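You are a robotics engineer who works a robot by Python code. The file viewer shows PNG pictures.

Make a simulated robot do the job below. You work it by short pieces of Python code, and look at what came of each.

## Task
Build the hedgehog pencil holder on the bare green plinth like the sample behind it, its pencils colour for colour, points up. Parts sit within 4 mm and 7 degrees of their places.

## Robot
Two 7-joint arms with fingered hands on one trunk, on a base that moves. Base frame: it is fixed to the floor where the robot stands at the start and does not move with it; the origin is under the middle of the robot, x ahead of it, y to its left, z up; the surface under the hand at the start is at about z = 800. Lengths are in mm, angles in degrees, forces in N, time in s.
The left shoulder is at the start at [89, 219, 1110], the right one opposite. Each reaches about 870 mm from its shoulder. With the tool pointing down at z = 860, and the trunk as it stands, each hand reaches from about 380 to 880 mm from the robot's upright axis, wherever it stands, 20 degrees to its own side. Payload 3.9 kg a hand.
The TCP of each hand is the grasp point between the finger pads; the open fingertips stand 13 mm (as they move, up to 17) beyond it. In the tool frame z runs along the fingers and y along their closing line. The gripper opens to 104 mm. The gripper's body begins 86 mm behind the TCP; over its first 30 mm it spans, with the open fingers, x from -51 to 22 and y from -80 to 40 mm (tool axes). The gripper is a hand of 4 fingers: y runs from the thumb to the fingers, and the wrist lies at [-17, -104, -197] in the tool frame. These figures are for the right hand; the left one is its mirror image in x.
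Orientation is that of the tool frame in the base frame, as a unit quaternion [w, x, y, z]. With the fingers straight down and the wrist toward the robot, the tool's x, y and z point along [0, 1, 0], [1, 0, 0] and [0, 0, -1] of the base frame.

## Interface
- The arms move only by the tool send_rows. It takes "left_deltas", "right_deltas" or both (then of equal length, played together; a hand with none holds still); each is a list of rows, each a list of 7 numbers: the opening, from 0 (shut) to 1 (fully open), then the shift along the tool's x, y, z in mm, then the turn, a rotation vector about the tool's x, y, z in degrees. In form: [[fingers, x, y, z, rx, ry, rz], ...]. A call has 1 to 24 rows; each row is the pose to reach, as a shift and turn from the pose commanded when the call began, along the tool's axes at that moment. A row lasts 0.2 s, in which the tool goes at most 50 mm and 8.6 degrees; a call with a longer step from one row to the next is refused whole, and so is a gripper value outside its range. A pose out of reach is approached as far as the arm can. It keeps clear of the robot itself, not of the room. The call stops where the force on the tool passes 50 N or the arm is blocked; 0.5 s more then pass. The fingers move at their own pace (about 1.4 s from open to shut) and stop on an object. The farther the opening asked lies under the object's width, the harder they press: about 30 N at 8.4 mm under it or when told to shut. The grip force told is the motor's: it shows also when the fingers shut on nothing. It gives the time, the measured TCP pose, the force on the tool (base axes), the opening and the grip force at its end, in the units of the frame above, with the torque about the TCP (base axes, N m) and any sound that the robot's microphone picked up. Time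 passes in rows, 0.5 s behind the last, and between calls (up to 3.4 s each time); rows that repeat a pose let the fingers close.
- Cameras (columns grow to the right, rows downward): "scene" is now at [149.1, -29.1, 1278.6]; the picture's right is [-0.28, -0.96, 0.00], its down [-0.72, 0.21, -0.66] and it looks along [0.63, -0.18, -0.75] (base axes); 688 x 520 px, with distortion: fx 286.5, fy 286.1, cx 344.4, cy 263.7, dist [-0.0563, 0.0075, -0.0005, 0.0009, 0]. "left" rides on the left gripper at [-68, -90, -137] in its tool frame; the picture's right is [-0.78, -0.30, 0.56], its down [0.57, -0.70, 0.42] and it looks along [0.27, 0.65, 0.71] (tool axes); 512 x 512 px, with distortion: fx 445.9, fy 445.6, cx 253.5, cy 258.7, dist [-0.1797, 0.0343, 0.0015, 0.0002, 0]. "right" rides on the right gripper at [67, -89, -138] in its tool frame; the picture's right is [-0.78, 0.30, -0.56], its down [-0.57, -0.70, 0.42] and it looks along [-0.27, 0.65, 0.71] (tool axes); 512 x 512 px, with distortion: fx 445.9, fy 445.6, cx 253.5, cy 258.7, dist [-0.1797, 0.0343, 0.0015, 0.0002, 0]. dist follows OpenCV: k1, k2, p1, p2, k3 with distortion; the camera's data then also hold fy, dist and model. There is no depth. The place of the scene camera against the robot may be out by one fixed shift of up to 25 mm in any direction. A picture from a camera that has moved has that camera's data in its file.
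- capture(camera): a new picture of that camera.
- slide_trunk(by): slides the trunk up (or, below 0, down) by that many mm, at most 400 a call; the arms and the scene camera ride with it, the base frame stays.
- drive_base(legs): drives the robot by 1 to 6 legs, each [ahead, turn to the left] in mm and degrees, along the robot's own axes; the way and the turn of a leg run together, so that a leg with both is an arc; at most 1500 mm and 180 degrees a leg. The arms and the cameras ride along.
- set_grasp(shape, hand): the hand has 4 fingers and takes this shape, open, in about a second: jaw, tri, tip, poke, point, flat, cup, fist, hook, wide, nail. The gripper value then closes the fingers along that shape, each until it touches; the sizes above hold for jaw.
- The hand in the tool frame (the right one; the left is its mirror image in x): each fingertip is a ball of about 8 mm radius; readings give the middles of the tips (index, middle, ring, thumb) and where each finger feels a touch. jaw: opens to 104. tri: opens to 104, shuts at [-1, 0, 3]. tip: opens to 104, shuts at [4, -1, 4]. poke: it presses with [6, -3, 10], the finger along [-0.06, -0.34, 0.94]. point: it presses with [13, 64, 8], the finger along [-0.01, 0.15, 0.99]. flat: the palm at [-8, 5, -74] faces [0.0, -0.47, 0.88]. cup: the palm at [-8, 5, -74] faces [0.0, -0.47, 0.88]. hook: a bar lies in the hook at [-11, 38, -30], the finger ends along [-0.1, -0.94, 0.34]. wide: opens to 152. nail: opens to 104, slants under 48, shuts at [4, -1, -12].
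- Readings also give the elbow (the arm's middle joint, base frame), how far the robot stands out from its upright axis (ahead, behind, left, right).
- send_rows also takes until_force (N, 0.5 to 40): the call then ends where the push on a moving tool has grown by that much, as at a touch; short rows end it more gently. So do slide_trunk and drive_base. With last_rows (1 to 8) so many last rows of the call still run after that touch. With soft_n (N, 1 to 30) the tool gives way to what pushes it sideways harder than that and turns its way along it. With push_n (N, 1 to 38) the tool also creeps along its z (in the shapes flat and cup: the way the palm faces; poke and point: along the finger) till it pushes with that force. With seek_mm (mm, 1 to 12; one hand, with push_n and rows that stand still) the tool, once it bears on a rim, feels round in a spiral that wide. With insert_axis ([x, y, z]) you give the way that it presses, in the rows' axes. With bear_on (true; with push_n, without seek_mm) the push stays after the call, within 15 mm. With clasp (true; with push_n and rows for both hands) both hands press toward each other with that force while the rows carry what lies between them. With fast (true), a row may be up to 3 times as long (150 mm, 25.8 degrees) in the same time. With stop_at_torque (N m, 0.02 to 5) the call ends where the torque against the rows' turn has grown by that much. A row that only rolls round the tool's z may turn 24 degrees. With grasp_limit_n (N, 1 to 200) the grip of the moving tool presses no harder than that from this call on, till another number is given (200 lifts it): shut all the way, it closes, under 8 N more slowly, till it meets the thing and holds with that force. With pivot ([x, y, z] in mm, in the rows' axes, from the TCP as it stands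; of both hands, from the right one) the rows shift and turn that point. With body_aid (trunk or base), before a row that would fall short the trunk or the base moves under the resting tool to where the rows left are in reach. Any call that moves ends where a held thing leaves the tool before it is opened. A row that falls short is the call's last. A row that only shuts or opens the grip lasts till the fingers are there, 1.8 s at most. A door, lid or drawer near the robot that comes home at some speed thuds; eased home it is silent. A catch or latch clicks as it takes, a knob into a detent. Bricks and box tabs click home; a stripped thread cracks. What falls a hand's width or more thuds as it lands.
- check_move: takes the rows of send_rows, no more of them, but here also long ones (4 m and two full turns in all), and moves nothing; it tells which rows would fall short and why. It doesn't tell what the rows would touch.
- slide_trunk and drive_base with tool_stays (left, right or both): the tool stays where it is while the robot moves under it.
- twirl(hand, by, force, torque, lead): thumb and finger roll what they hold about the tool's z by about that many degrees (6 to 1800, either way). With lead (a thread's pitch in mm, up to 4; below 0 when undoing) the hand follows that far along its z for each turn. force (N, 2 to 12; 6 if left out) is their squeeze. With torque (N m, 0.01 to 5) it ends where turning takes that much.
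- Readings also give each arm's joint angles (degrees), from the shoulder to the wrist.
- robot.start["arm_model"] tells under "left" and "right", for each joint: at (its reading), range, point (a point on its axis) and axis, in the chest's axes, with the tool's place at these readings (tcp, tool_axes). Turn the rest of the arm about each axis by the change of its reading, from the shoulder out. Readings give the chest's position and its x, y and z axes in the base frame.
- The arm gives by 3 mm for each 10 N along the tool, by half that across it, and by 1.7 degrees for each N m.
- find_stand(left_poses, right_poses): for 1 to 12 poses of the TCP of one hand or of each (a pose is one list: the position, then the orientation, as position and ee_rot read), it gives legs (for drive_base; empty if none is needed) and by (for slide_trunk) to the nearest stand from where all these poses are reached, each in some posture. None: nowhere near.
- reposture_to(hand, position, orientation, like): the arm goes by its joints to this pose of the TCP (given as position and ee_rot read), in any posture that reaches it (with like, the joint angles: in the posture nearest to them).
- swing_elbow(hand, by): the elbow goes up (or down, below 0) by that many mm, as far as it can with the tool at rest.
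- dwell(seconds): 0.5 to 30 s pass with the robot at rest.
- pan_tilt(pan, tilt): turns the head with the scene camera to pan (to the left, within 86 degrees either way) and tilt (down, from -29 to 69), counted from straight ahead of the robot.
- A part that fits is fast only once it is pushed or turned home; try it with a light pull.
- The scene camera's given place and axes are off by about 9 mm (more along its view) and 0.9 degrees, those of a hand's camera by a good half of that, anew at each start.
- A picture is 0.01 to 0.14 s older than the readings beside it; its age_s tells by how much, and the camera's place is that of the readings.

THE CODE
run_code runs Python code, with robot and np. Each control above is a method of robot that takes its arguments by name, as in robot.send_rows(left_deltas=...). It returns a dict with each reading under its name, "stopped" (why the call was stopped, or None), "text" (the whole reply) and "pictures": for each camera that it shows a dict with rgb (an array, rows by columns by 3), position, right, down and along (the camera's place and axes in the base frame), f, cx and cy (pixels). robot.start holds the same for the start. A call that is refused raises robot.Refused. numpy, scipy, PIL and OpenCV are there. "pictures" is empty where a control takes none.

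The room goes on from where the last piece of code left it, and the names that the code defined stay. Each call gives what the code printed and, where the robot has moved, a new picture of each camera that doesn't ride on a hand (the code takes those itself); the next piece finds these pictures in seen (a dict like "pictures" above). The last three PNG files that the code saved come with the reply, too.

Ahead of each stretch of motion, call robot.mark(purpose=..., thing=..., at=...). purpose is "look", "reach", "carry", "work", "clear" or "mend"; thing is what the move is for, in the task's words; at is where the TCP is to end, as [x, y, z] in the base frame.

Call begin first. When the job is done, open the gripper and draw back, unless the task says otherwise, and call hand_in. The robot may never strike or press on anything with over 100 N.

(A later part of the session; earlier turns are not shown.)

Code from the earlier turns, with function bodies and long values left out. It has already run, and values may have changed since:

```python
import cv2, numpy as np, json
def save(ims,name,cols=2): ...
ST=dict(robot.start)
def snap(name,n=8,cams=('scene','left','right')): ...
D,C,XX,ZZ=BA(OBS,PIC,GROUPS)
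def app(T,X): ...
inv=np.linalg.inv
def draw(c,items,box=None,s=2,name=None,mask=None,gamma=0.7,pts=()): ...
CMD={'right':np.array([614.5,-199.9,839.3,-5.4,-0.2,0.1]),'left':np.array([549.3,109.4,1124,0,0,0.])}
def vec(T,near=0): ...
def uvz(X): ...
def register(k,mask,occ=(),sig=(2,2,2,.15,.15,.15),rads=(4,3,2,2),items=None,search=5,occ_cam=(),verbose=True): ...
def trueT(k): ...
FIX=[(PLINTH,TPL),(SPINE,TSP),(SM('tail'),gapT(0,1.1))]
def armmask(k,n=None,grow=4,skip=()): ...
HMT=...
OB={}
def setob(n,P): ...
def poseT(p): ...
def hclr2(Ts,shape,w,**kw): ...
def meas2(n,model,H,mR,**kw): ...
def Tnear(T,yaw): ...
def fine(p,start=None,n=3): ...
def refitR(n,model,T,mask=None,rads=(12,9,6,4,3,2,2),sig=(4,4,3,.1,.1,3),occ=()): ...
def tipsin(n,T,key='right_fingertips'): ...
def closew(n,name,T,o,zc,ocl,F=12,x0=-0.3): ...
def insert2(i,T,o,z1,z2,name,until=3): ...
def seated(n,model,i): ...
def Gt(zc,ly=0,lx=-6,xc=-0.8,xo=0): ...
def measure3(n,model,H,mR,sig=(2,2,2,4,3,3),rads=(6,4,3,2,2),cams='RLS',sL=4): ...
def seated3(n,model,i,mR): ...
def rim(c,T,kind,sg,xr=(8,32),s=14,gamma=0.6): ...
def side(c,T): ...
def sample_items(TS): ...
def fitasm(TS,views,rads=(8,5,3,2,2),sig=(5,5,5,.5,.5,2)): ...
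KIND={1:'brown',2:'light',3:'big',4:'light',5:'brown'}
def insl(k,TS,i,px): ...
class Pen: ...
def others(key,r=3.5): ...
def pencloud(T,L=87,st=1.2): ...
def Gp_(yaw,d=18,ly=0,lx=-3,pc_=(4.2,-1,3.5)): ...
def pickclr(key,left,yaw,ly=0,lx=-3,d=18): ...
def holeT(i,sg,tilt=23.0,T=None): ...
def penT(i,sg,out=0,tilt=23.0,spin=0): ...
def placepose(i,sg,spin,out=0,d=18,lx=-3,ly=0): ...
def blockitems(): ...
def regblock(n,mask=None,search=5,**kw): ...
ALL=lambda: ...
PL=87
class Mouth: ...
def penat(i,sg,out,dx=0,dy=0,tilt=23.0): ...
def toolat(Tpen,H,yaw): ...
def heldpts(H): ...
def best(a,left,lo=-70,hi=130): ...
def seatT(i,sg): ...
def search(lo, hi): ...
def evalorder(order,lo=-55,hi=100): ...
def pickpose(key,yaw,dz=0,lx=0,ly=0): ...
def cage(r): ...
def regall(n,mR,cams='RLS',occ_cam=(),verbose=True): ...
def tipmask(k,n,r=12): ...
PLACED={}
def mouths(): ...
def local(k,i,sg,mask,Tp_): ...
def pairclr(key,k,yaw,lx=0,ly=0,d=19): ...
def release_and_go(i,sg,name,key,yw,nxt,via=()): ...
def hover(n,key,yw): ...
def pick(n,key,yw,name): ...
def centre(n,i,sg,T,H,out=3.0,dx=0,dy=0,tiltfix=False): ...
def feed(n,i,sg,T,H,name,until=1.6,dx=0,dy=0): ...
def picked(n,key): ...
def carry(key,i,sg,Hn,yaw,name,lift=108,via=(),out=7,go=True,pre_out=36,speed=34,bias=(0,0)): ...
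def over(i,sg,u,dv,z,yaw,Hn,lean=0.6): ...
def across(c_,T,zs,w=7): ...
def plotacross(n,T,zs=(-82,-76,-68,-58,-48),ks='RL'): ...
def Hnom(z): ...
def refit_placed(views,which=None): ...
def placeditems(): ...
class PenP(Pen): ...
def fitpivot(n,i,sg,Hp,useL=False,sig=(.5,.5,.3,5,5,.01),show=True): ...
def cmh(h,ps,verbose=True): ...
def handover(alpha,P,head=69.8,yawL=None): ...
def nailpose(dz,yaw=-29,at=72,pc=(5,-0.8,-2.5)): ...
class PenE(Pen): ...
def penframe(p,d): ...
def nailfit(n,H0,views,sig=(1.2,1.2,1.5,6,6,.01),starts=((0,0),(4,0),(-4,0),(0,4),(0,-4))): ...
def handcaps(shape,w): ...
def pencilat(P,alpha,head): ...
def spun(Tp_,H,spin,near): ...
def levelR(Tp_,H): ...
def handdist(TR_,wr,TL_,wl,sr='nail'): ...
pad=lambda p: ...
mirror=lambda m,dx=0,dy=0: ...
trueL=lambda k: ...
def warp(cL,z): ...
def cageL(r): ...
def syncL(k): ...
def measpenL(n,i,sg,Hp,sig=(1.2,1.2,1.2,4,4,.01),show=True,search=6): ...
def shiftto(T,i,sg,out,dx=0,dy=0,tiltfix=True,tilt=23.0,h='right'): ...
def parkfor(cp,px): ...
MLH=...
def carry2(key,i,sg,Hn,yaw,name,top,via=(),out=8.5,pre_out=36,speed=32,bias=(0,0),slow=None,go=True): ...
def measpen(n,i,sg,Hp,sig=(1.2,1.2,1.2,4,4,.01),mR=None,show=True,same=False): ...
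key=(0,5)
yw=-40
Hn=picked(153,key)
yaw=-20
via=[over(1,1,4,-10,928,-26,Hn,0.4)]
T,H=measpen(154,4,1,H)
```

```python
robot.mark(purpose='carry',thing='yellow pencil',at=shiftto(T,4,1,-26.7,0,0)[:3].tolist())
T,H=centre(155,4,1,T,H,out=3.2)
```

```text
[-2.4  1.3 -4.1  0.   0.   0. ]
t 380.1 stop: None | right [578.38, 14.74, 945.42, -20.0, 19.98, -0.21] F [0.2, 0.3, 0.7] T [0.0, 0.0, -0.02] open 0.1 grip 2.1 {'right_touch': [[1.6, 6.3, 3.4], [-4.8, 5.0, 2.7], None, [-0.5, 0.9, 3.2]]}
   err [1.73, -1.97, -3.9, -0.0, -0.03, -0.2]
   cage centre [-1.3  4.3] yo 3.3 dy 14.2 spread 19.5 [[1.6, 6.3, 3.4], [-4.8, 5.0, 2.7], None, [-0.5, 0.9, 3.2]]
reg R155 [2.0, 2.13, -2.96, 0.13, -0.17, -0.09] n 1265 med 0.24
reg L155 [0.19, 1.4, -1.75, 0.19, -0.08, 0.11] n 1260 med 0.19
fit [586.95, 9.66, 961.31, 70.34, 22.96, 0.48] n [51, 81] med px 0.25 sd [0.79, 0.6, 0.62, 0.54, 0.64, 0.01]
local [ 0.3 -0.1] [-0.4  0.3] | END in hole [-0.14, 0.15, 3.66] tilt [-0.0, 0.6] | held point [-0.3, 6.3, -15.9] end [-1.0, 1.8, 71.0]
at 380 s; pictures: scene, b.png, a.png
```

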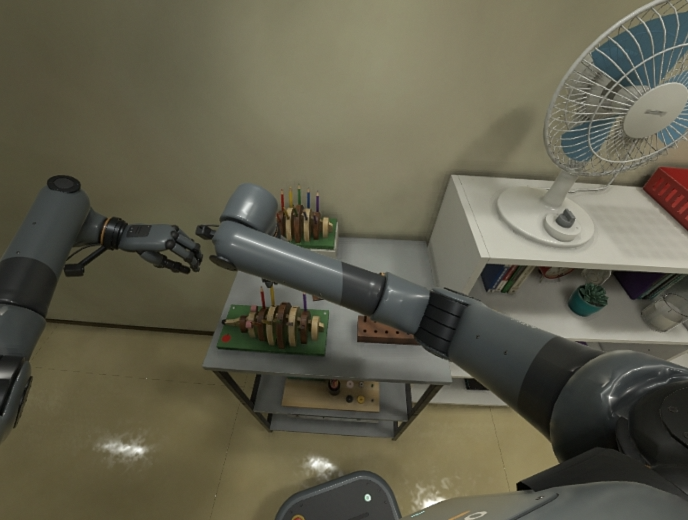

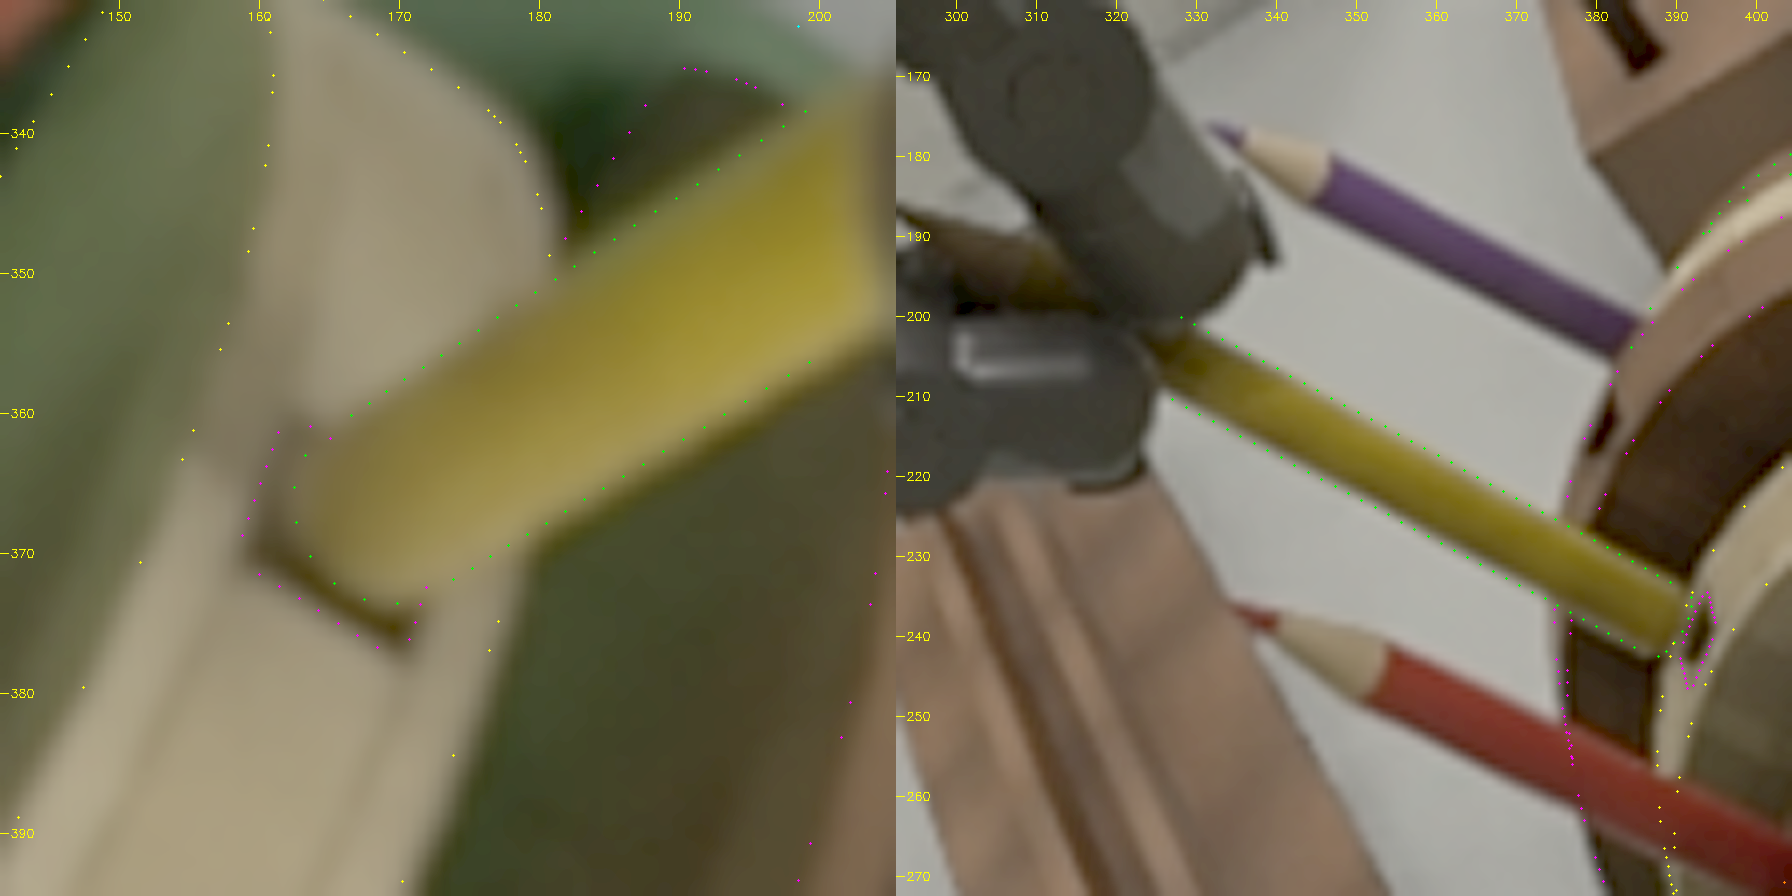

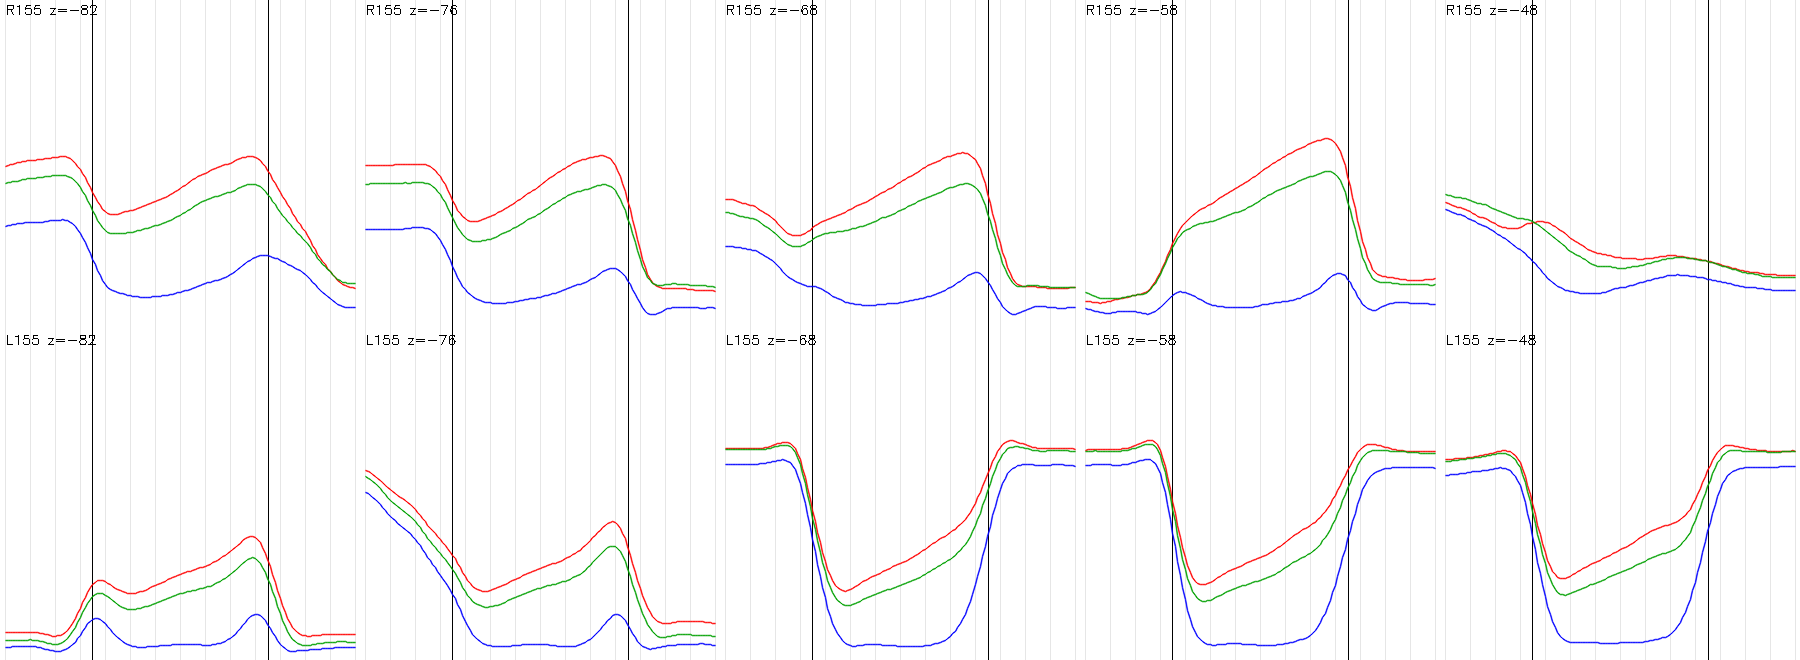

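```python
T,H=feed(156,4,1,T,H,'yellow pencil')
```

```text
{'n5+1:idxtip': 3.2, 'n5+1:idx': 4.5}
t 383.2 stop: None | right [566.05, 18.09, 917.73, -20.47, 20.08, 0.15] F [-0.1, 0.4, 0.4] T [-0.01, 0.01, 0.0] open 0.1 grip 1.9 {'right_touch': [[1.7, 6.1, 4.2], [-4.2, 4.8, 2.6], None, [-0.9, 0.5, 2.4]]}
   err [1.4, -2.07, -1.77, -0.25, 0.03, -0.34]
   cage centre [-0.9  3.9] yo 3.7 dy 14.2 spread 19.5 [[1.7, 6.1, 4.2], [-4.2, 4.8, 2.6], None, [-0.9, 0.5, 2.4]]
axial force 0.3 floor at -26.700000000000003
reg R156 [1.79, 2.53, -1.66, 0.15, -0.27, 0.03] n 1130 med 0.30
reg L156 [0.09, 1.43, -1.74, 0.18, -0.08, 0.1] n 1265 med 0.19
fit [574.9, 12.63, 932.35, 69.65, 23.19, -0.34] n [9, 38] med px 0.25 sd [0.55, 0.5, 1.0, 0.73, 0.66, 0.01]
local [ 0.6 -0.5] [-0.6  0.2] | END in hole [-0.53, 0.39, -27.82] tilt [0.2, -0.5] | held point [-0.3, 6.2, -15.9] end [-0.5, 1.5, 71.0]
at 383 s; pictures: scene, a.png
```

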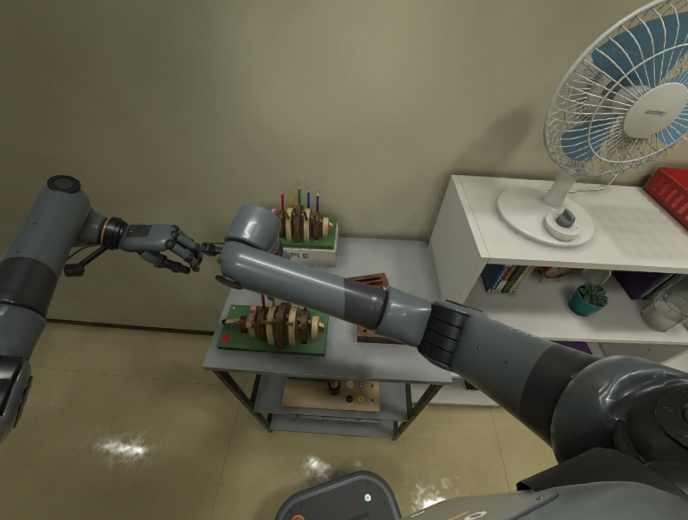

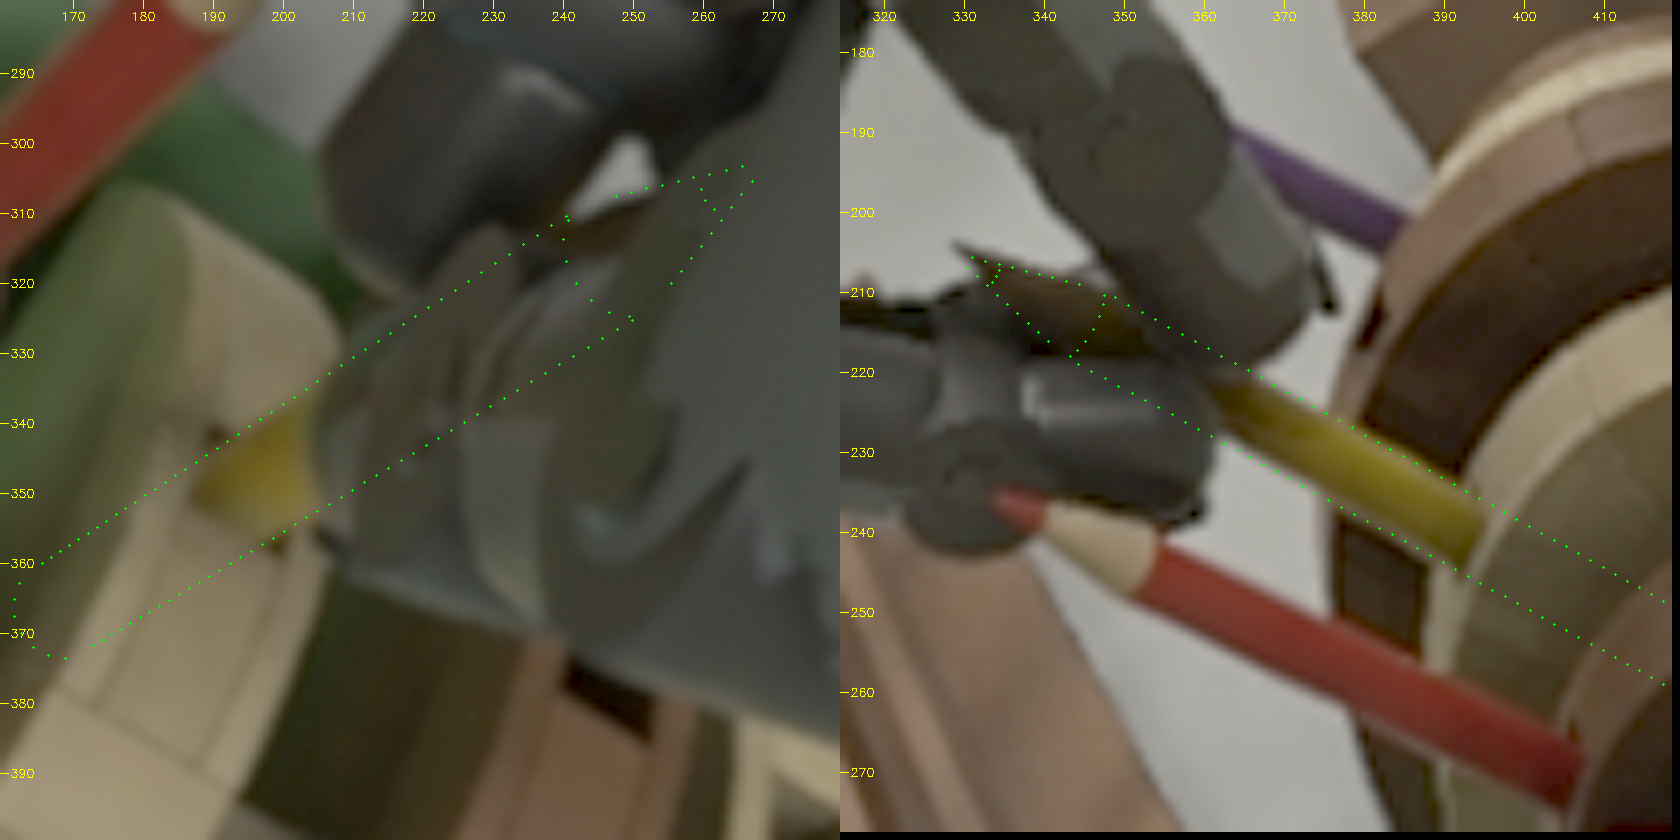

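```python
PLACED[(4,1)]=seatT(4,1); setob('n4+1',pencloud(seatT(4,1),60))
print('opening here',hclr2([trueT('R156')],'tri',12,lim=14,skip=('n4+1',)))
for key_,skip in (((0,4),()),((1,4),()),((1,4),('p04',)),((0,4),('p14',))):
    for y in (-70,-60,-55,-50,-45,-40,-30,-20):
        o=hclr2([poseT(pickpose(key_,y,z)) for z in (0,8,16)],'tri',12,lim=14,skip=skip+('p%d%d'%key_,))
        print(key_,skip,y,min(o.values()) if o else None,o)
for i,others in ((2,()),(3,()),(3,(2,)),(2,(3,))):
    for j in others: setob('n%d+1'%j,pencloud(seatT(j,1),60))
    for y in (-35,-28,-20,-12):
        print(i,others,y,hclr2([poseT(toolat(penat(i,1,z),Hn,y)) for z in (-27,-15,0)],'tri',0,lim=14),'| open',hclr2([poseT(toolat(penat(i,1,z),Hn,y)) for z in (-27,-15,0)],'tri',12,lim=14))
    for j in others: OB.pop('n%d+1'%j)
```

```text
opening here {'n5+1:idxtip': 5.8, 'n5+1:idx': 10.5}
(0, 4) () -70 -0.7 {'p14:idxtip': -0.7, 'p14:idx': -0.6}
(0, 4) () -60 -4.9 {'p14:idxtip': -3.5, 'p14:idx': -4.9}
(0, 4) () -55 -6.9 {'p14:idxtip': -5.4, 'p14:idx': -6.9, 'p14:mid': 13.5}
(0, 4) () -50 -8.4 {'p14:idxtip': -6.9, 'p14:midtip': 13.1, 'p14:idx': -8.4, 'p14:mid': 11.6}
(0, 4) () -45 -8.5 {'p13:idxtip': 13.4, 'p13:idx': 13.1, 'p14:idxtip': -7.0, 'p14:midtip': 11.1, 'p14:idx': -8.5, 'p14:mid': 9.6}
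(0, 4) () -40 -7.4 {'p13:idxtip': 11.7, 'p13:idx': 11.0, 'p14:idxtip': -5.6, 'p14:midtip': 9.1, 'p14:idx': -7.4, 'p14:mid': 7.6}
(0, 4) () -30 -3.0 {'p13:idxtip': 8.4, 'p13:idx': 6.9, 'p14:idxtip': -1.5, 'p14:midtip': 4.9, 'p14:idx': -3.0, 'p14:mid': 3.4}
(0, 4) () -20 -0.7 {'p13:idxtip': 4.9, 'p13:idx': 3.4, 'p14:idxtip': 2.8, 'p14:midtip': 0.8, 'p14:idx': 1.3, 'p14:mid': -0.7}
(1, 4) () -70 3.0 {'p04:thumbtip': 11.5, 'p04:thumb': 12.0, 'p13:thumbtip': 3.0, 'p13:thumb': 3.4}
(1, 4) () -60 6.1 {'p04:thumbtip': 8.1, 'p04:thumb': 8.2, 'p13:thumbtip': 6.1, 'p13:thumb': 7.3}
(1, 4) () -55 6.2 {'p04:thumbtip': 6.4, 'p04:thumb': 6.2, 'p13:thumbtip': 7.5, 'p13:thumb': 9.3}
(1, 4) () -50 4.2 {'p04:thumbtip': 4.7, 'p04:thumb': 4.2, 'p13:thumbtip': 8.9, 'p13:thumb': 11.1}
(1, 4) () -45 2.2 {'p04:thumbtip': 3.0, 'p04:thumb': 2.2, 'p13:thumbtip': 10.3, 'p13:thumb': 12.9}
(1, 4) () -40 0.3 {'p04:thumbtip': 1.5, 'p04:thumb': 0.3, 'p13:idxtip': 13.1, 'p13:thumbtip': 11.7}
(1, 4) () -30 -3.6 {'p04:thumbtip': -2.1, 'p04:thumb': -3.6, 'p13:idxtip': 10.5}
(1, 4) () -20 -6.6 {'p04:thumbtip': -4.9, 'p04:thumb': -6.6, 'p13:idxtip': 7.8}
(1, 4) ('p04',) -70 3.0 {'p13:thumbtip': 3.0, 'p13:thumb': 3.4}
(1, 4) ('p04',) -60 6.1 {'p13:thumbtip': 6.1, 'p13:thumb': 7.3}
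(1, 4) ('p04',) -55 7.5 {'p13:thumbtip': 7.5, 'p13:thumb': 9.3}
(1, 4) ('p04',) -50 8.9 {'p13:thumbtip': 8.9, 'p13:thumb': 11.1}
(1, 4) ('p04',) -45 10.3 {'p13:thumbtip': 10.3, 'p13:thumb': 12.9}
(1, 4) ('p04',) -40 11.7 {'p13:idxtip': 13.1, 'p13:thumbtip': 11.7}
(1, 4) ('p04',) -30 10.5 {'p13:idxtip': 10.5}
(1, 4) ('p04',) -20 7.8 {'p13:idxtip': 7.8}
(0, 4) ('p14',) -70 None {}
(0, 4) ('p14',) -60 None {}
(0, 4) ('p14',) -55 None {}
(0, 4) ('p14',) -50 None {}
(0, 4) ('p14',) -45 13.1 {'p13:idxtip': 13.4, 'p13:idx': 13.1}
(0, 4) ('p14',) -40 11.0 {'p13:idxtip': 11.7, 'p13:idx': 11.0}
(0, 4) ('p14',) -30 6.9 {'p13:idxtip': 8.4, 'p13:idx': 6.9}
(0, 4) ('p14',) -20 3.4 {'p13:idxtip': 4.9, 'p13:idx': 3.4}
2 () -35 {'n1+1:midtip': 4.7, 'n1+1:mid': 5.2} | open {'n1+1:midtip': 3.6, 'n1+1:mid': 7.5}
2 () -28 {'n1+1:midtip': 5.3, 'n1+1:mid': 7.5} | open {'n1+1:midtip': 4.7, 'n1+1:mid': 10.4}
2 () -20 {'n1+1:midtip': 5.5, 'n1+1:mid': 10.2} | open {'n1+1:midtip': 6.3, 'n1+1:mid': 13.5}
2 () -12 {'n1+1:midtip': 6.1, 'n1+1:mid': 12.9} | open {'n1+1:midtip': 8.2}
3 () -35 {'n4+1:idxtip': 6.3, 'n4+1:thumbtip': 13.5} | open {'n4+1:idxtip': 9.3}
3 () -28 {'n4+1:idxtip': 5.6, 'n4+1:idx': 11.7} | open {'n4+1:idxtip': 7.5}
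3 () -20 {'n4+1:idxtip': 5.0, 'n4+1:idx': 8.8} | open {'n4+1:idxtip': 5.6, 'n4+1:idx': 12.5}
3 () -12 {'n4+1:idxtip': 4.4, 'n4+1:idx': 6.0} | open {'n4+1:idxtip': 3.9, 'n4+1:idx': 9.2}
3 (2,) -35 {'n4+1:idxtip': 6.3, 'n4+1:thumbtip': 13.5, 'n2+1:midtip': 4.9, 'n2+1:mid': 5.6} | open {'n4+1:idxtip': 9.3, 'n2+1:midtip': 3.8, 'n2+1:mid': 8.0}
3 (2,) -28 {'n4+1:idxtip': 5.6, 'n4+1:idx': 11.7, 'n2+1:midtip': 5.4, 'n2+1:mid': 7.9} | open {'n4+1:idxtip': 7.5, 'n2+1:midtip': 5.0, 'n2+1:mid': 10.8}
3 (2,) -20 {'n4+1:idxtip': 5.0, 'n4+1:idx': 8.8, 'n2+1:midtip': 5.7, 'n2+1:mid': 10.6} | open {'n4+1:idxtip': 5.6, 'n4+1:idx': 12.5, 'n2+1:midtip': 6.6, 'n2+1:mid': 13.9}
3 (2,) -12 {'n4+1:idxtip': 4.4, 'n4+1:idx': 6.0, 'n2+1:midtip': 6.3, 'n2+1:mid': 13.3} | open {'n4+1:idxtip': 3.9, 'n4+1:idx': 9.2, 'n2+1:midtip': 8.5}
2 (3,) -35 {'n1+1:midtip': 4.7, 'n1+1:mid': 5.2, 'n3+1:idxtip': 8.1, 'n3+1:thumbtip': 9.5, 'n3+1:thumb': 10.2} | open {'n1+1:midtip': 3.6, 'n1+1:mid': 7.5, 'n3+1:idxtip': 12.6, 'n3+1:thumbtip': 10.7, 'n3+1:thumb': 12.9}
2 (3,) -28 {'n1+1:midtip': 5.3, 'n1+1:mid': 7.5, 'n3+1:idxtip': 6.9, 'n3+1:thumbtip': 11.1, 'n3+1:thumb': 12.7, 'n3+1:idx': 13.9} | open {'n1+1:midtip': 4.7, 'n1+1:mid': 10.4, 'n3+1:idxtip': 10.7, 'n3+1:thumbtip': 12.9}
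2 (3,) -20 {'n1+1:midtip': 5.5, 'n1+1:mid': 10.2, 'n3+1:idxtip': 5.8, 'n3+1:thumbtip': 12.9, 'n3+1:idx': 11.2} | open {'n1+1:midtip': 6.3, 'n1+1:mid': 13.5, 'n3+1:idxtip': 8.6}
2 (3,) -12 {'n1+1:midtip': 6.1, 'n1+1:mid': 12.9, 'n3+1:idxtip': 4.8, 'n3+1:idx': 8.3} | open {'n1+1:midtip': 8.2, 'n3+1:idxtip': 6.6, 'n3+1:idx': 12.2}
at 383 s; pictures: none, as the robot has not moved
```

```python
key=(1,4); yw=-57
r=release_and_go(4,1,'yellow pencil',key,yw,'green pencil')
def hover(n,key,yw):
    snap(n); regblock(n,HMT); k='R%s'%n
    print(vec(trueT(k),yw).round(2),CMD['right'].round(2))
    kk='L%s'%n; register(kk,armmask(kk,grow=1)|MLH,items=FIX,search=2,occ=placeditems())
    save([draw(C[k],blockitems(),(60,220,350,510),3,None,HMT,gamma=0.6),draw(C[kk],placeditems(),(310,100,485,290),5,None,None,gamma=0.6)],'a.png',2)
if r is not None: hover(157,key,yw)
```

```text
13 {'p14:idxtip': 12.0, 'p14:midtip': 11.3}
    every row is in reach
t 384.0 stop: None | right [565.78, 18.44, 917.61, -20.43, 20.09, 0.16] F [0.1, 0.1, -0.6] T [0.01, -0.03, 0.0] open 10.5 grip 0.0 {'right_mean force': [0.51, -0.12, 0.11]}
[[7.5, 12.7, 4.0], [-11.0, 12.7, 3.7], [-30.1, -6.8, -54.4], [-0.3, -13.5, 3.2]]
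t 387.1 stop: None | right [445.1, -280.21, 908.54, -56.73, -0.18, -0.13] F [-1.1, -0.5, 0.1] T [0.03, 0.02, 0.01] open 11.0 grip 0.0 {}
   err [0.22, -2.05, -1.38, 0.27, -0.18, -0.13]
[[7.5, 12.7, 4.0], [-11.0, 12.7, 3.7], [-30.1, -6.8, -54.4], [-0.3, -13.5, 3.2]]
reg R157 [0.4, 0.1, -3.18, 0.04, -0.01, -0.0] n 328 med 0.21
[ 444.6 -278.3  911.   -56.7   -0.2   -0.1] [ 444.9 -278.2  909.9  -57.     0.     0. ]
reg L157 [-0.38, 1.14, -1.44, 0.11, 0.02, 0.08] n 872 med 0.27
at 387 s; pictures: scene, a.png
```

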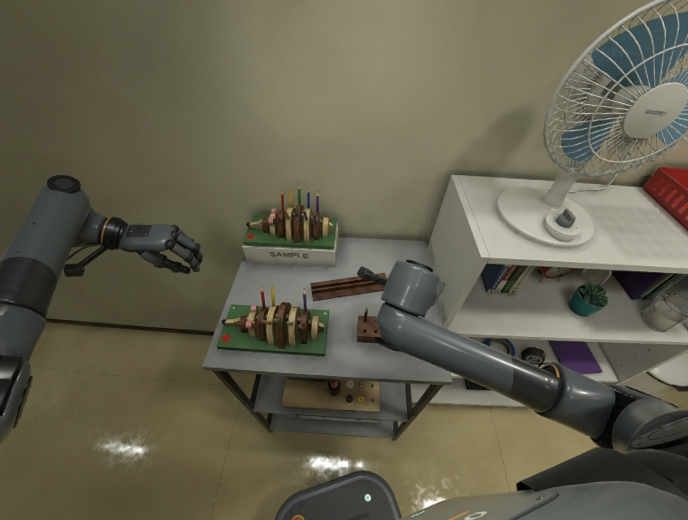

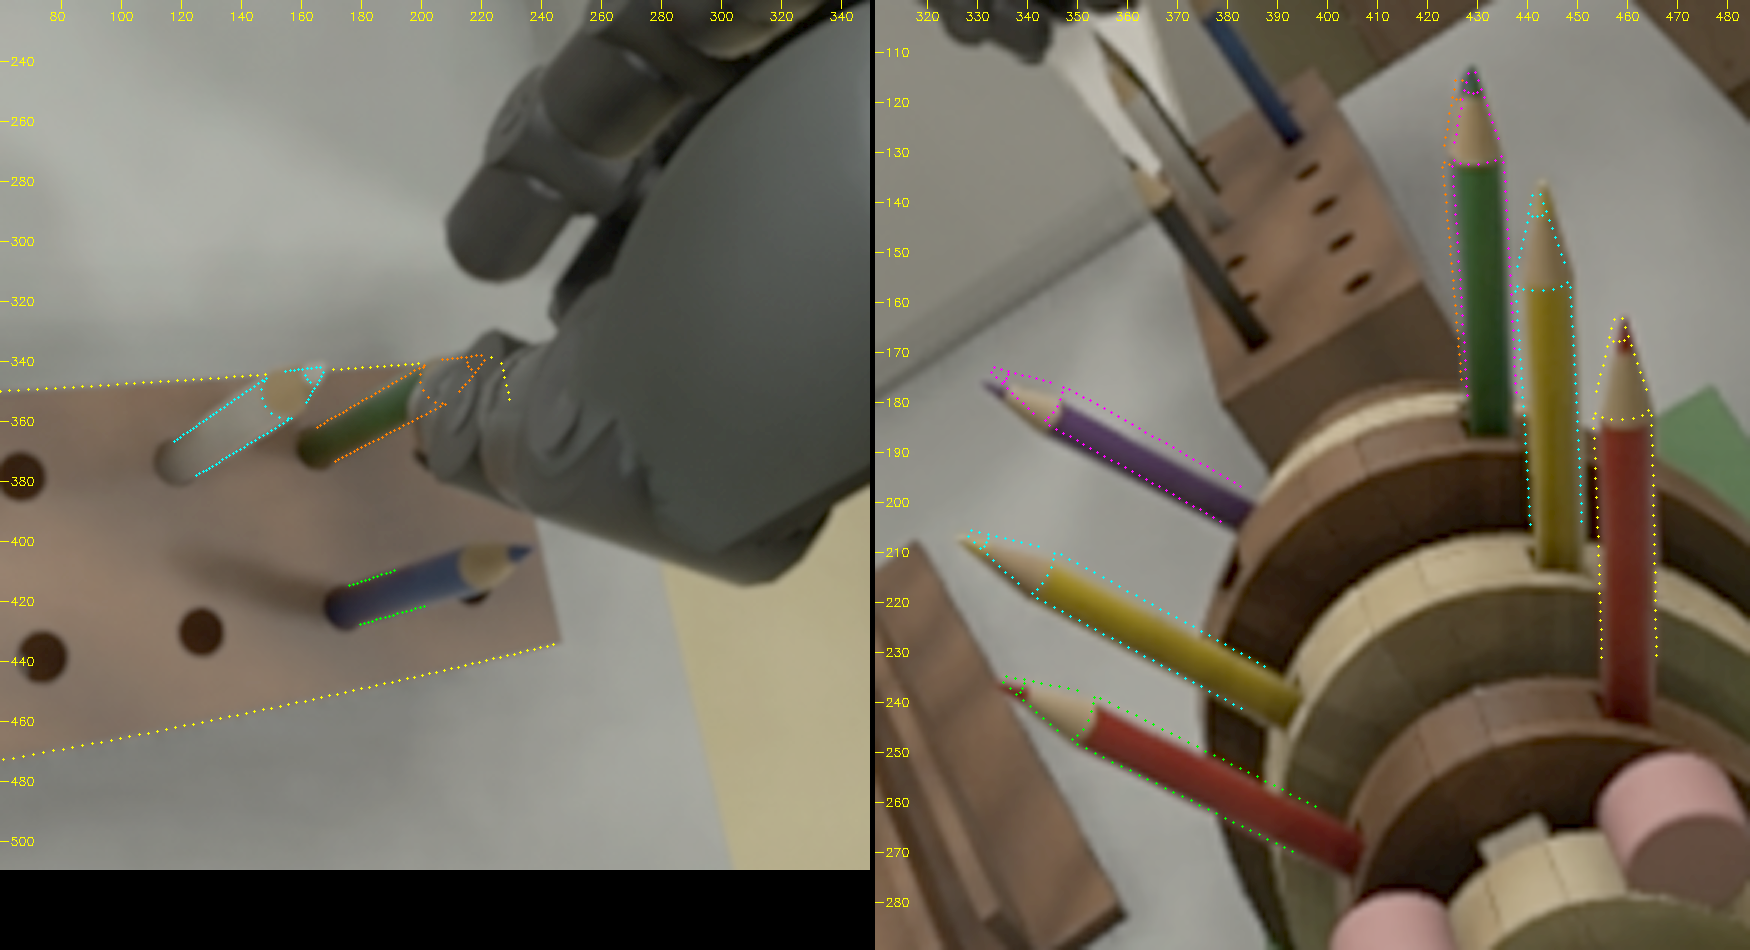

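```python
r=pick(157,key,yw,'green pencil')
Hn=picked(158,key)
print(ST['right_joints'] if 'right_joints' in ST else [k for k in ST])
```

```text
sync [-0.32, -0.11, 1.08, 0.3, -0.2, -0.11]
4 {'p14:midtip': 3.4, 'p14:idxtip': 4.4, 'p14:thumbtip': 4.5}
t 388.8 stop: None | right [444.87, -278.98, 874.39, -57.24, -0.12, -0.16] F [0.6, 0.3, -0.8] T [-0.01, -0.02, 0.0] open 11.0 grip 0.0 {}
   err [-0.01, -0.82, -2.52, -0.24, -0.12, -0.16]
t 390.1 stop: None | right [444.83, -278.89, 874.6, -57.22, -0.13, -0.15] F [-0.1, 0.9, -0.6] T [0.02, 0.01, -0.03] open 0.2 grip 1.4 {'right_mean force': [0.15, -0.24, 0.13], 'right_touch': [[1.2, 3.9, 3.7], [-5.6, 4.2, 3.9], None, [-0.6, 0.0, 3.1]]}
[[7.3, 6.6, 4.8], [-10.7, 9.1, 4.2], [-29.3, -7.4, -56.7], [-0.7, -6.4, 3.9]]
   cage centre [-2.2  3.1] yo 4.7 dy 14.2 spread 18.0 [[1.2, 3.9, 3.7], [-5.6, 4.2, 3.9], None, [-0.6, 0.0, 3.1]]
reg R158 [1.03, -1.36, -2.34, 0.07, 0.02, 0.01] n 284 med 0.19
pencil point in tool [ -2.1   1.7 -16.1]
['stopped', 'text', 't', 'left_position', 'left_ee_rot', 'left_wrist_force', 'left_wrist_torque', 'left_opening', 'left_gripper_force', 'left_shape', 'left_fingertips', 'left_joint angles', 'left_elbow', 'right_position', 'right_ee_rot', 'right_wrist_force', 'right_wrist_torque', 'right_opening', 'right_gripper_force', 'right_shape', 'right_fingertips', 'right_joint angles', 'right_elbow', 'trunk travel left (down, up)', 'robot x, y, heading', 'stands out', 'chest position', 'chest axes', 'head pan, tilt', 'pictures', 'arm_model', "right joints allow a turn about the tool's z of", 'right_touch', 'left_mean force', 'right_mean force', "left joints allow a turn about the tool's z of", 'stopped in row 6 (right hand)', 'stopped in row 10 (right hand)', 'stopped in row 5 (right hand)', 'stopped in row 8 (right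 hand)', 'stopped in row 12 (right hand)', 'stopped in row 7 (right hand)', 'heard', 'stopped in row 13 (right hand)', 'stopped in row 14 (right hand)', 'left_touch']
at 390 s; pictures: scene, a.png
```

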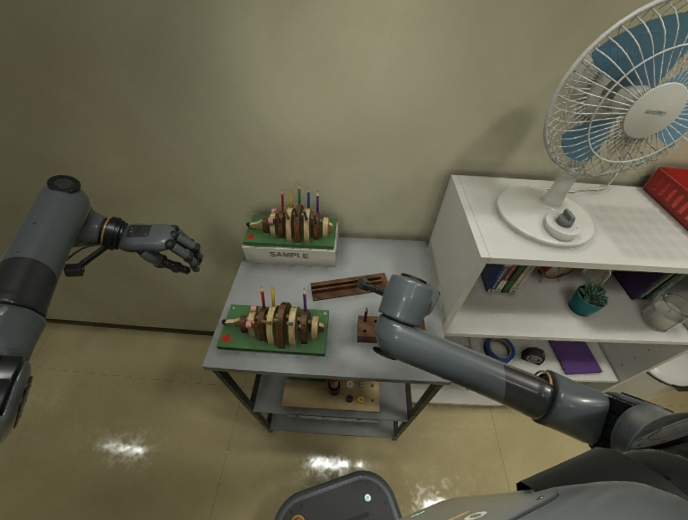

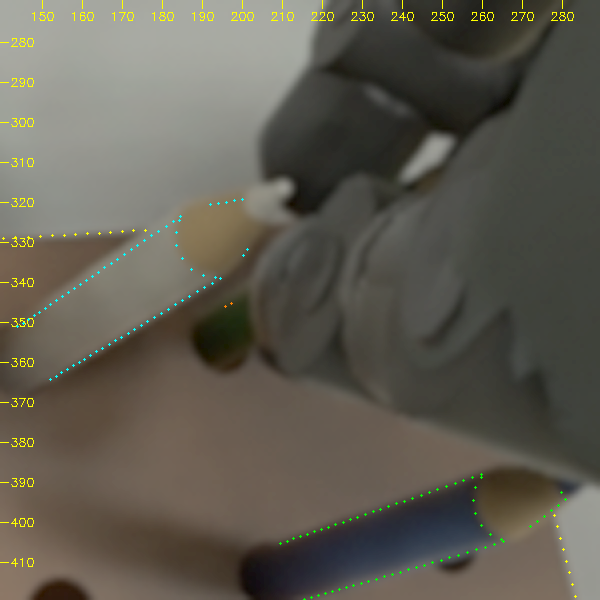

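```python
yaw=-23
for top in (1000,1008):
  for via in ([],[over(1,1,4,-20,932,-30,Hn,0.4)],[over(1,1,6,-20,938,-30,Hn,0.4)]):
    print(top,[np.round(v,0).tolist() for v in via]); carry2(key,3,1,Hn,yaw,'green pencil',top,via=via,bias=(-2.4,2.2),go=False)
print(toolat(penat(3,1,36),Hn,yaw).round(1),ST['right_joint angles'],ST['right_elbow'])
```

```text
1000 []
18 {'n1+1:held': 9.0, 'big:held': 10.5}
1000 [[511.0, -63.0, 1002.0, -30.0, 6.0, -2.0]]
18 {'big:held': 10.5}
1000 [[513.0, -63.0, 1008.0, -30.0, 6.0, -2.0]]
18 {'big:held': 10.5}
1008 []
18 {'n1+1:held': 9.6, 'big:held': 10.5}
1008 [[511.0, -63.0, 1002.0, -30.0, 6.0, -2.0]]
18 {'big:held': 10.5}
1008 [[513.0, -63.0, 1008.0, -30.0, 6.0, -2.0]]
18 {'big:held': 10.5}
[581.9 -14.2 988.  -23.   20.   -1.3] [1.0, 43.4, -37.9, 121.3, -2.7, -100.6, 101.1] [98.8, -406.9, 1050.5]
at 390 s; pictures: none, as the robot has not moved
```

```python
via=[over(1,1,4,-20,932,-30,Hn,0.4)]
r=carry2(key,3,1,Hn,yaw,'green pencil',1000,via=via,bias=(-2.4,2.2))
snap(159,cams=('right','left'))
T,H=measpen(159,3,1,Hn,sig=(1.2,1.2,1.5,6,6,.01),show=False); T,H=measpen(159,3,1,H)
```

```text
18 {'big:held': 10.5}
    every row is in reach
t 394.3 stop: None | right [573.93, -10.99, 960.15, -23.23, 19.88, -1.26] F [-0.1, 0.9, -0.3] T [0.02, 0.0, 0.02] open 0.2 grip 1.5 {'right_touch': [[2.8, 4.6, 3.9], [-4.1, 4.6, 3.6], None, [-1.1, -0.1, 2.7]]}
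   err [3.49, -3.32, -3.44, -0.23, -0.08, 0.03]
   cage centre [-0.7  3.5] yo 4.4 dy 14.2 spread 18.0 [[2.8, 4.6, 3.9], [-4.1, 4.6, 3.6], None, [-1.1, -0.1, 2.7]]
reg R159 [1.71, 2.16, -2.74, 0.11, -0.24, -0.04] n 1252 med 0.26
reg L159 [0.25, 1.21, -1.65, 0.18, -0.09, 0.12] n 1263 med 0.19
fit [580.74, -16.31, 975.64, 66.75, 23.43, 0.69] n [50, 81] med px 0.24 sd [0.92, 0.64, 0.55, 0.55, 0.7, 0.01]
local [-0.3 -0.1] [0.5 0.6] | END in hole [0.02, 0.55, 8.19] tilt [0.4, -0.7] | held point [-1.7, 5.4, -15.8] end [-1.2, 0.1, 71.1]
reg R159 [1.71, 2.16, -2.74, 0.11, -0.24, -0.04] n 1251 med 0.26
reg L159 [0.25, 1.21, -1.65, 0.18, -0.09, 0.12] n 1263 med 0.19
fit [580.82, -16.57, 975.54, 66.69, 23.58, 0.57] n [50, 81] med px 0.24 sd [0.9, 0.64, 0.53, 0.55, 0.69, 0.01]
local [-0.3 -0.1] [0.5 0.6] | END in hole [0.0, 0.54, 8.17] tilt [0.6, -0.8] | held point [-1.9, 5.6, -15.7] end [-1.2, 0.1, 71.1]
at 394 s; pictures: scene, b.png, a.png
```

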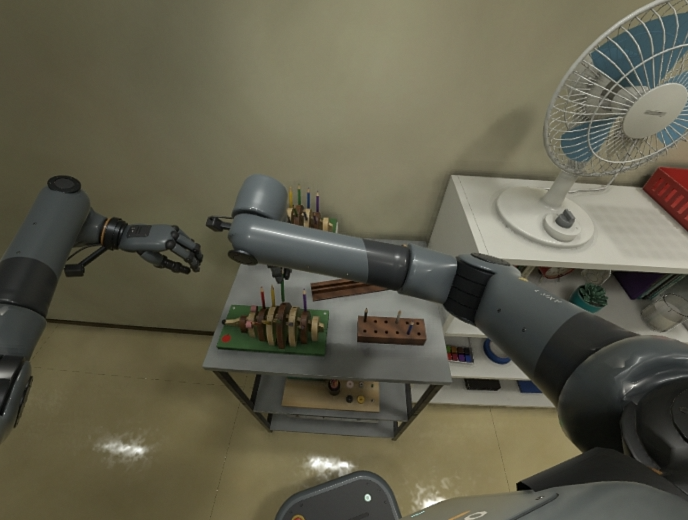

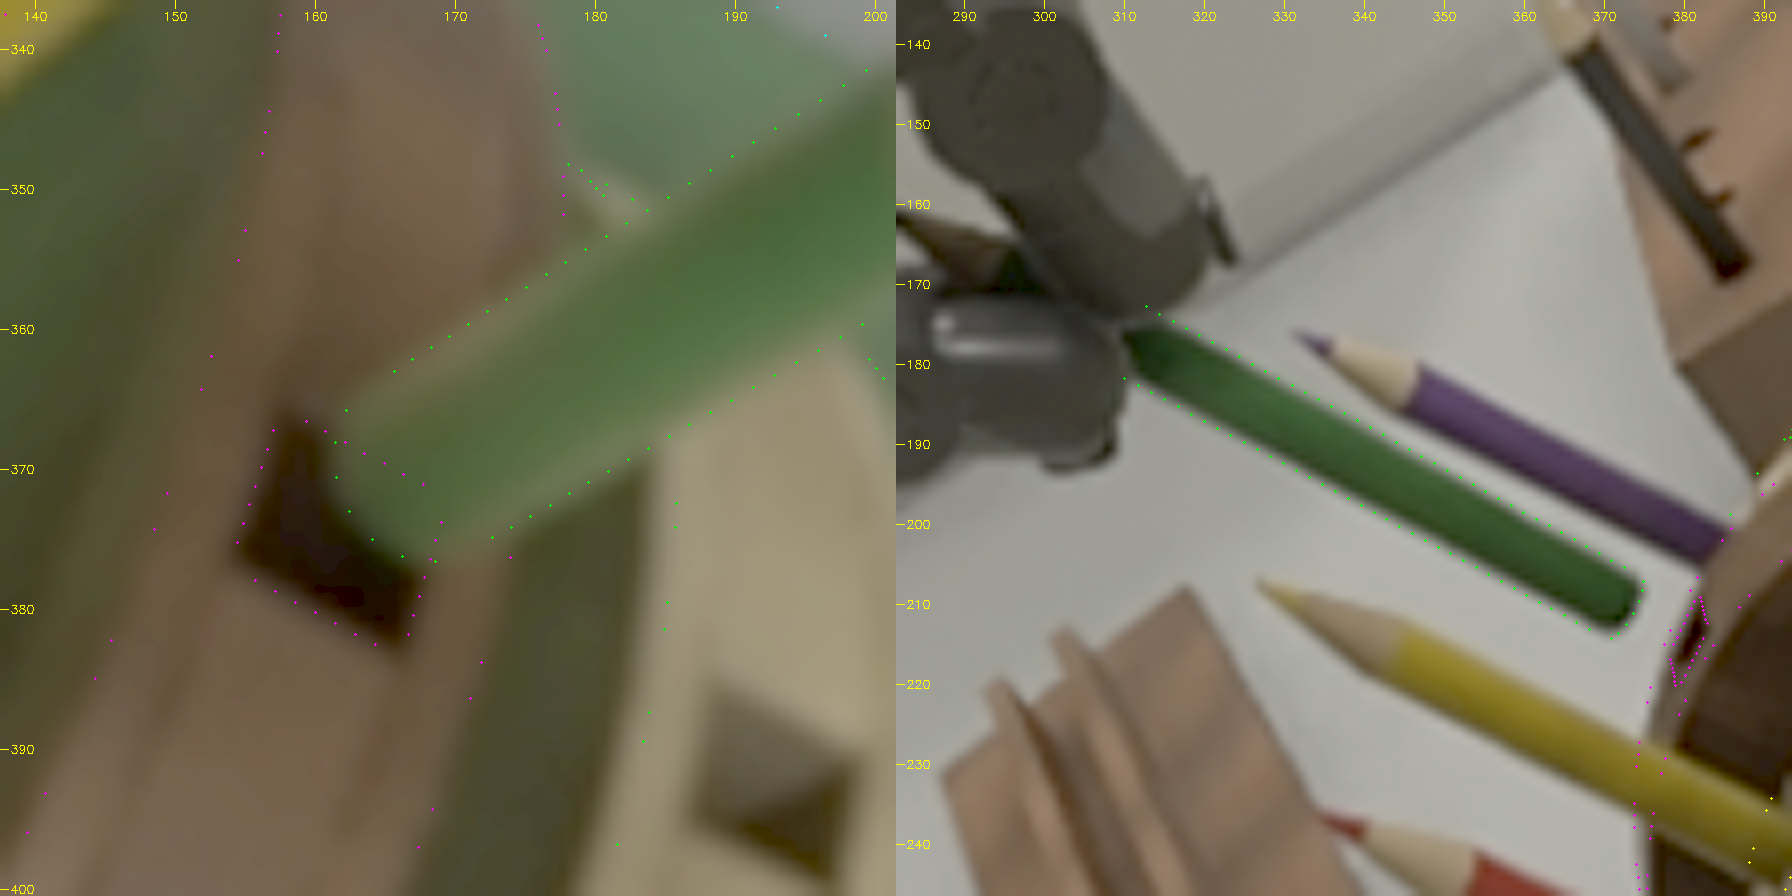

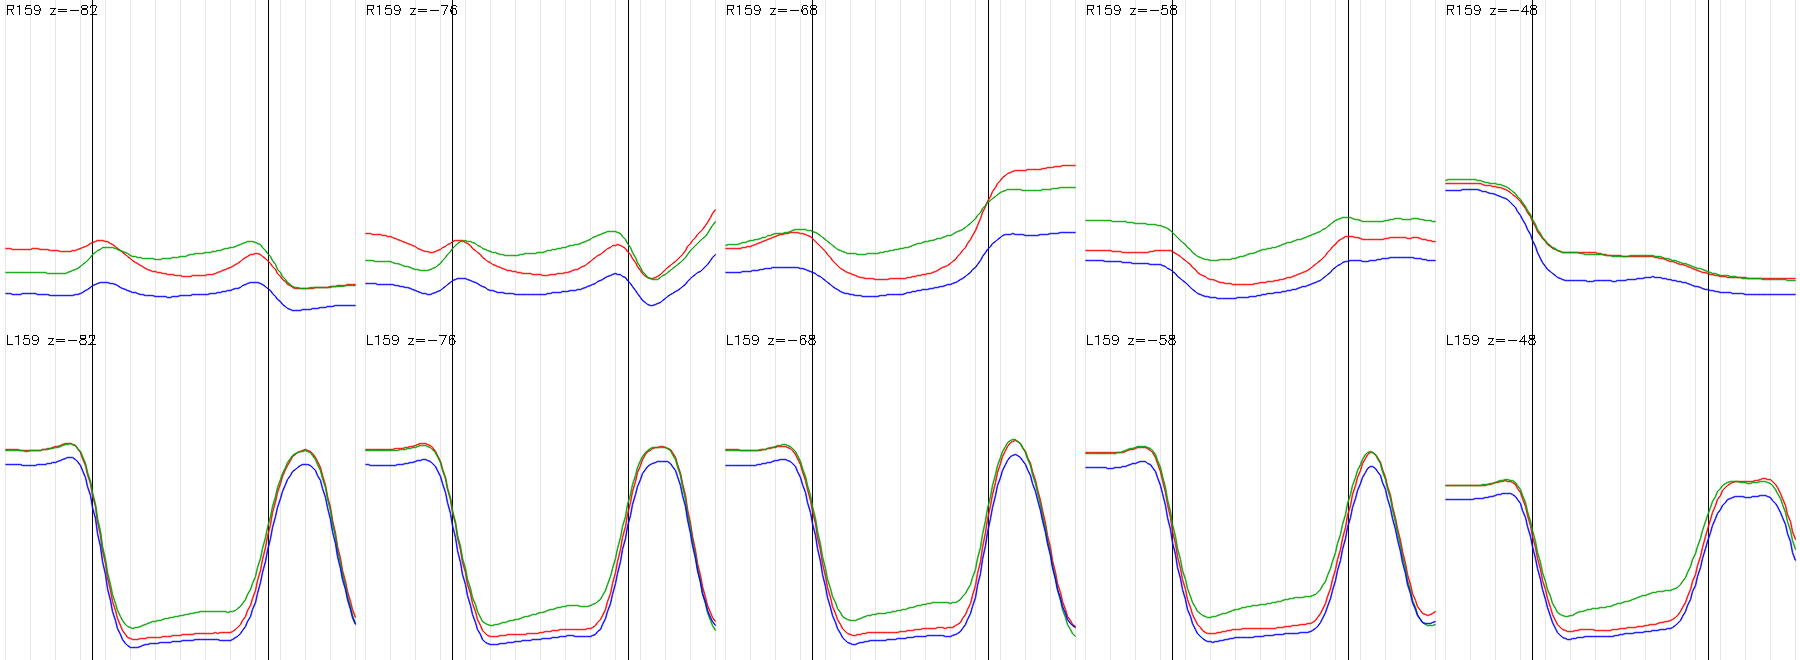

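```python
T,H=centre(160,3,1,T,H,out=3.2)
E=app(inv(holeT(3,1))@T,[0,0,-PL])
if np.abs(E[:2]).max()<0.6: T,H=feed(161,3,1,T,H,'green pencil')
```

```text
[-2.   0.1 -4.6  0.  -0.   0. ]
t 395.2 stop: None | right [570.63, -11.55, 956.43, -23.32, 19.88, -1.24] F [-0.8, -0.1, -0.6] T [-0.03, 0.04, 0.04] open 0.2 grip 2.0 {'right_touch': [[2.3, 3.7, 3.6], [-5.0, 4.9, 4.1], None, [-0.6, 0.0, 3.4]]}
   err [2.2, -4.03, -2.59, -0.32, -0.09, 0.05]
   cage centre [-1.5  3.5] yo 4.3 dy 14.2 spread 18.0 [[2.3, 3.7, 3.6], [-5.0, 4.9, 4.1], None, [-0.6, 0.0, 3.4]]
reg R160 [1.09, 1.39, -2.36, 0.21, -0.25, -0.09] n 1242 med 0.28
reg L160 [0.29, 1.44, -1.69, 0.19, -0.08, 0.11] n 1268 med 0.19
fit [578.61, -16.91, 972.05, 66.57, 23.67, 0.24] n [49, 80] med px 0.26 sd [0.92, 0.65, 0.54, 0.55, 0.7, 0.01]
local [-0.2 -0.1] [0.4 0.3] | END in hole [-0.55, 0.01, 4.21] tilt [0.6, -1.2] | held point [-2.2, 5.5, -16.4] end [-1.0, -0.2, 70.4]
{'n4+1:idxtip': 1.6, 'n4+1:idx': 5.0}
t 398.3 stop: None | right [559.0, -4.32, 925.53, -22.76, 19.27, -2.19] F [0.0, -0.2, 0.4] T [0.0, 0.01, 0.02] open 0.2 grip 1.9 {'right_touch': [[2.4, 3.1, 4.2], [-5.2, 5.2, 4.5], None, [-1.1, -0.9, 2.6]]}
   err [2.61, -2.69, -2.68, -0.19, -0.01, 0.15]
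   cage centre [-1.6  3. ] yo 4.9 dy 14.2 spread 18.0 [[2.4, 3.1, 4.2], [-5.2, 5.2, 4.5], None, [-1.1, -0.9, 2.6]]
axial force 0.4 floor at -27.200000000000003
reg R161 [2.29, 1.35, -2.55, 0.21, -0.22, 0.08] n 1031 med 0.27
reg L161 [0.02, 1.42, -1.69, 0.17, -0.06, 0.08] n 1263 med 0.19
fit [567.19, -10.38, 942.06, 67.03, 22.87, 1.23] n [6, 37] med px 0.21 sd [0.56, 0.51, 1.0, 0.75, 0.72, 0.01]
local [-0.1 -0.1] [0.3 0.4] | END in hole [0.35, 0.52, -28.49] tilt [-0.1, -0.0] | held point [-2.2, 5.5, -16.4] end [-1.1, -0.0, 70.4]
at 398 s; pictures: scene, b.png, a.png
```

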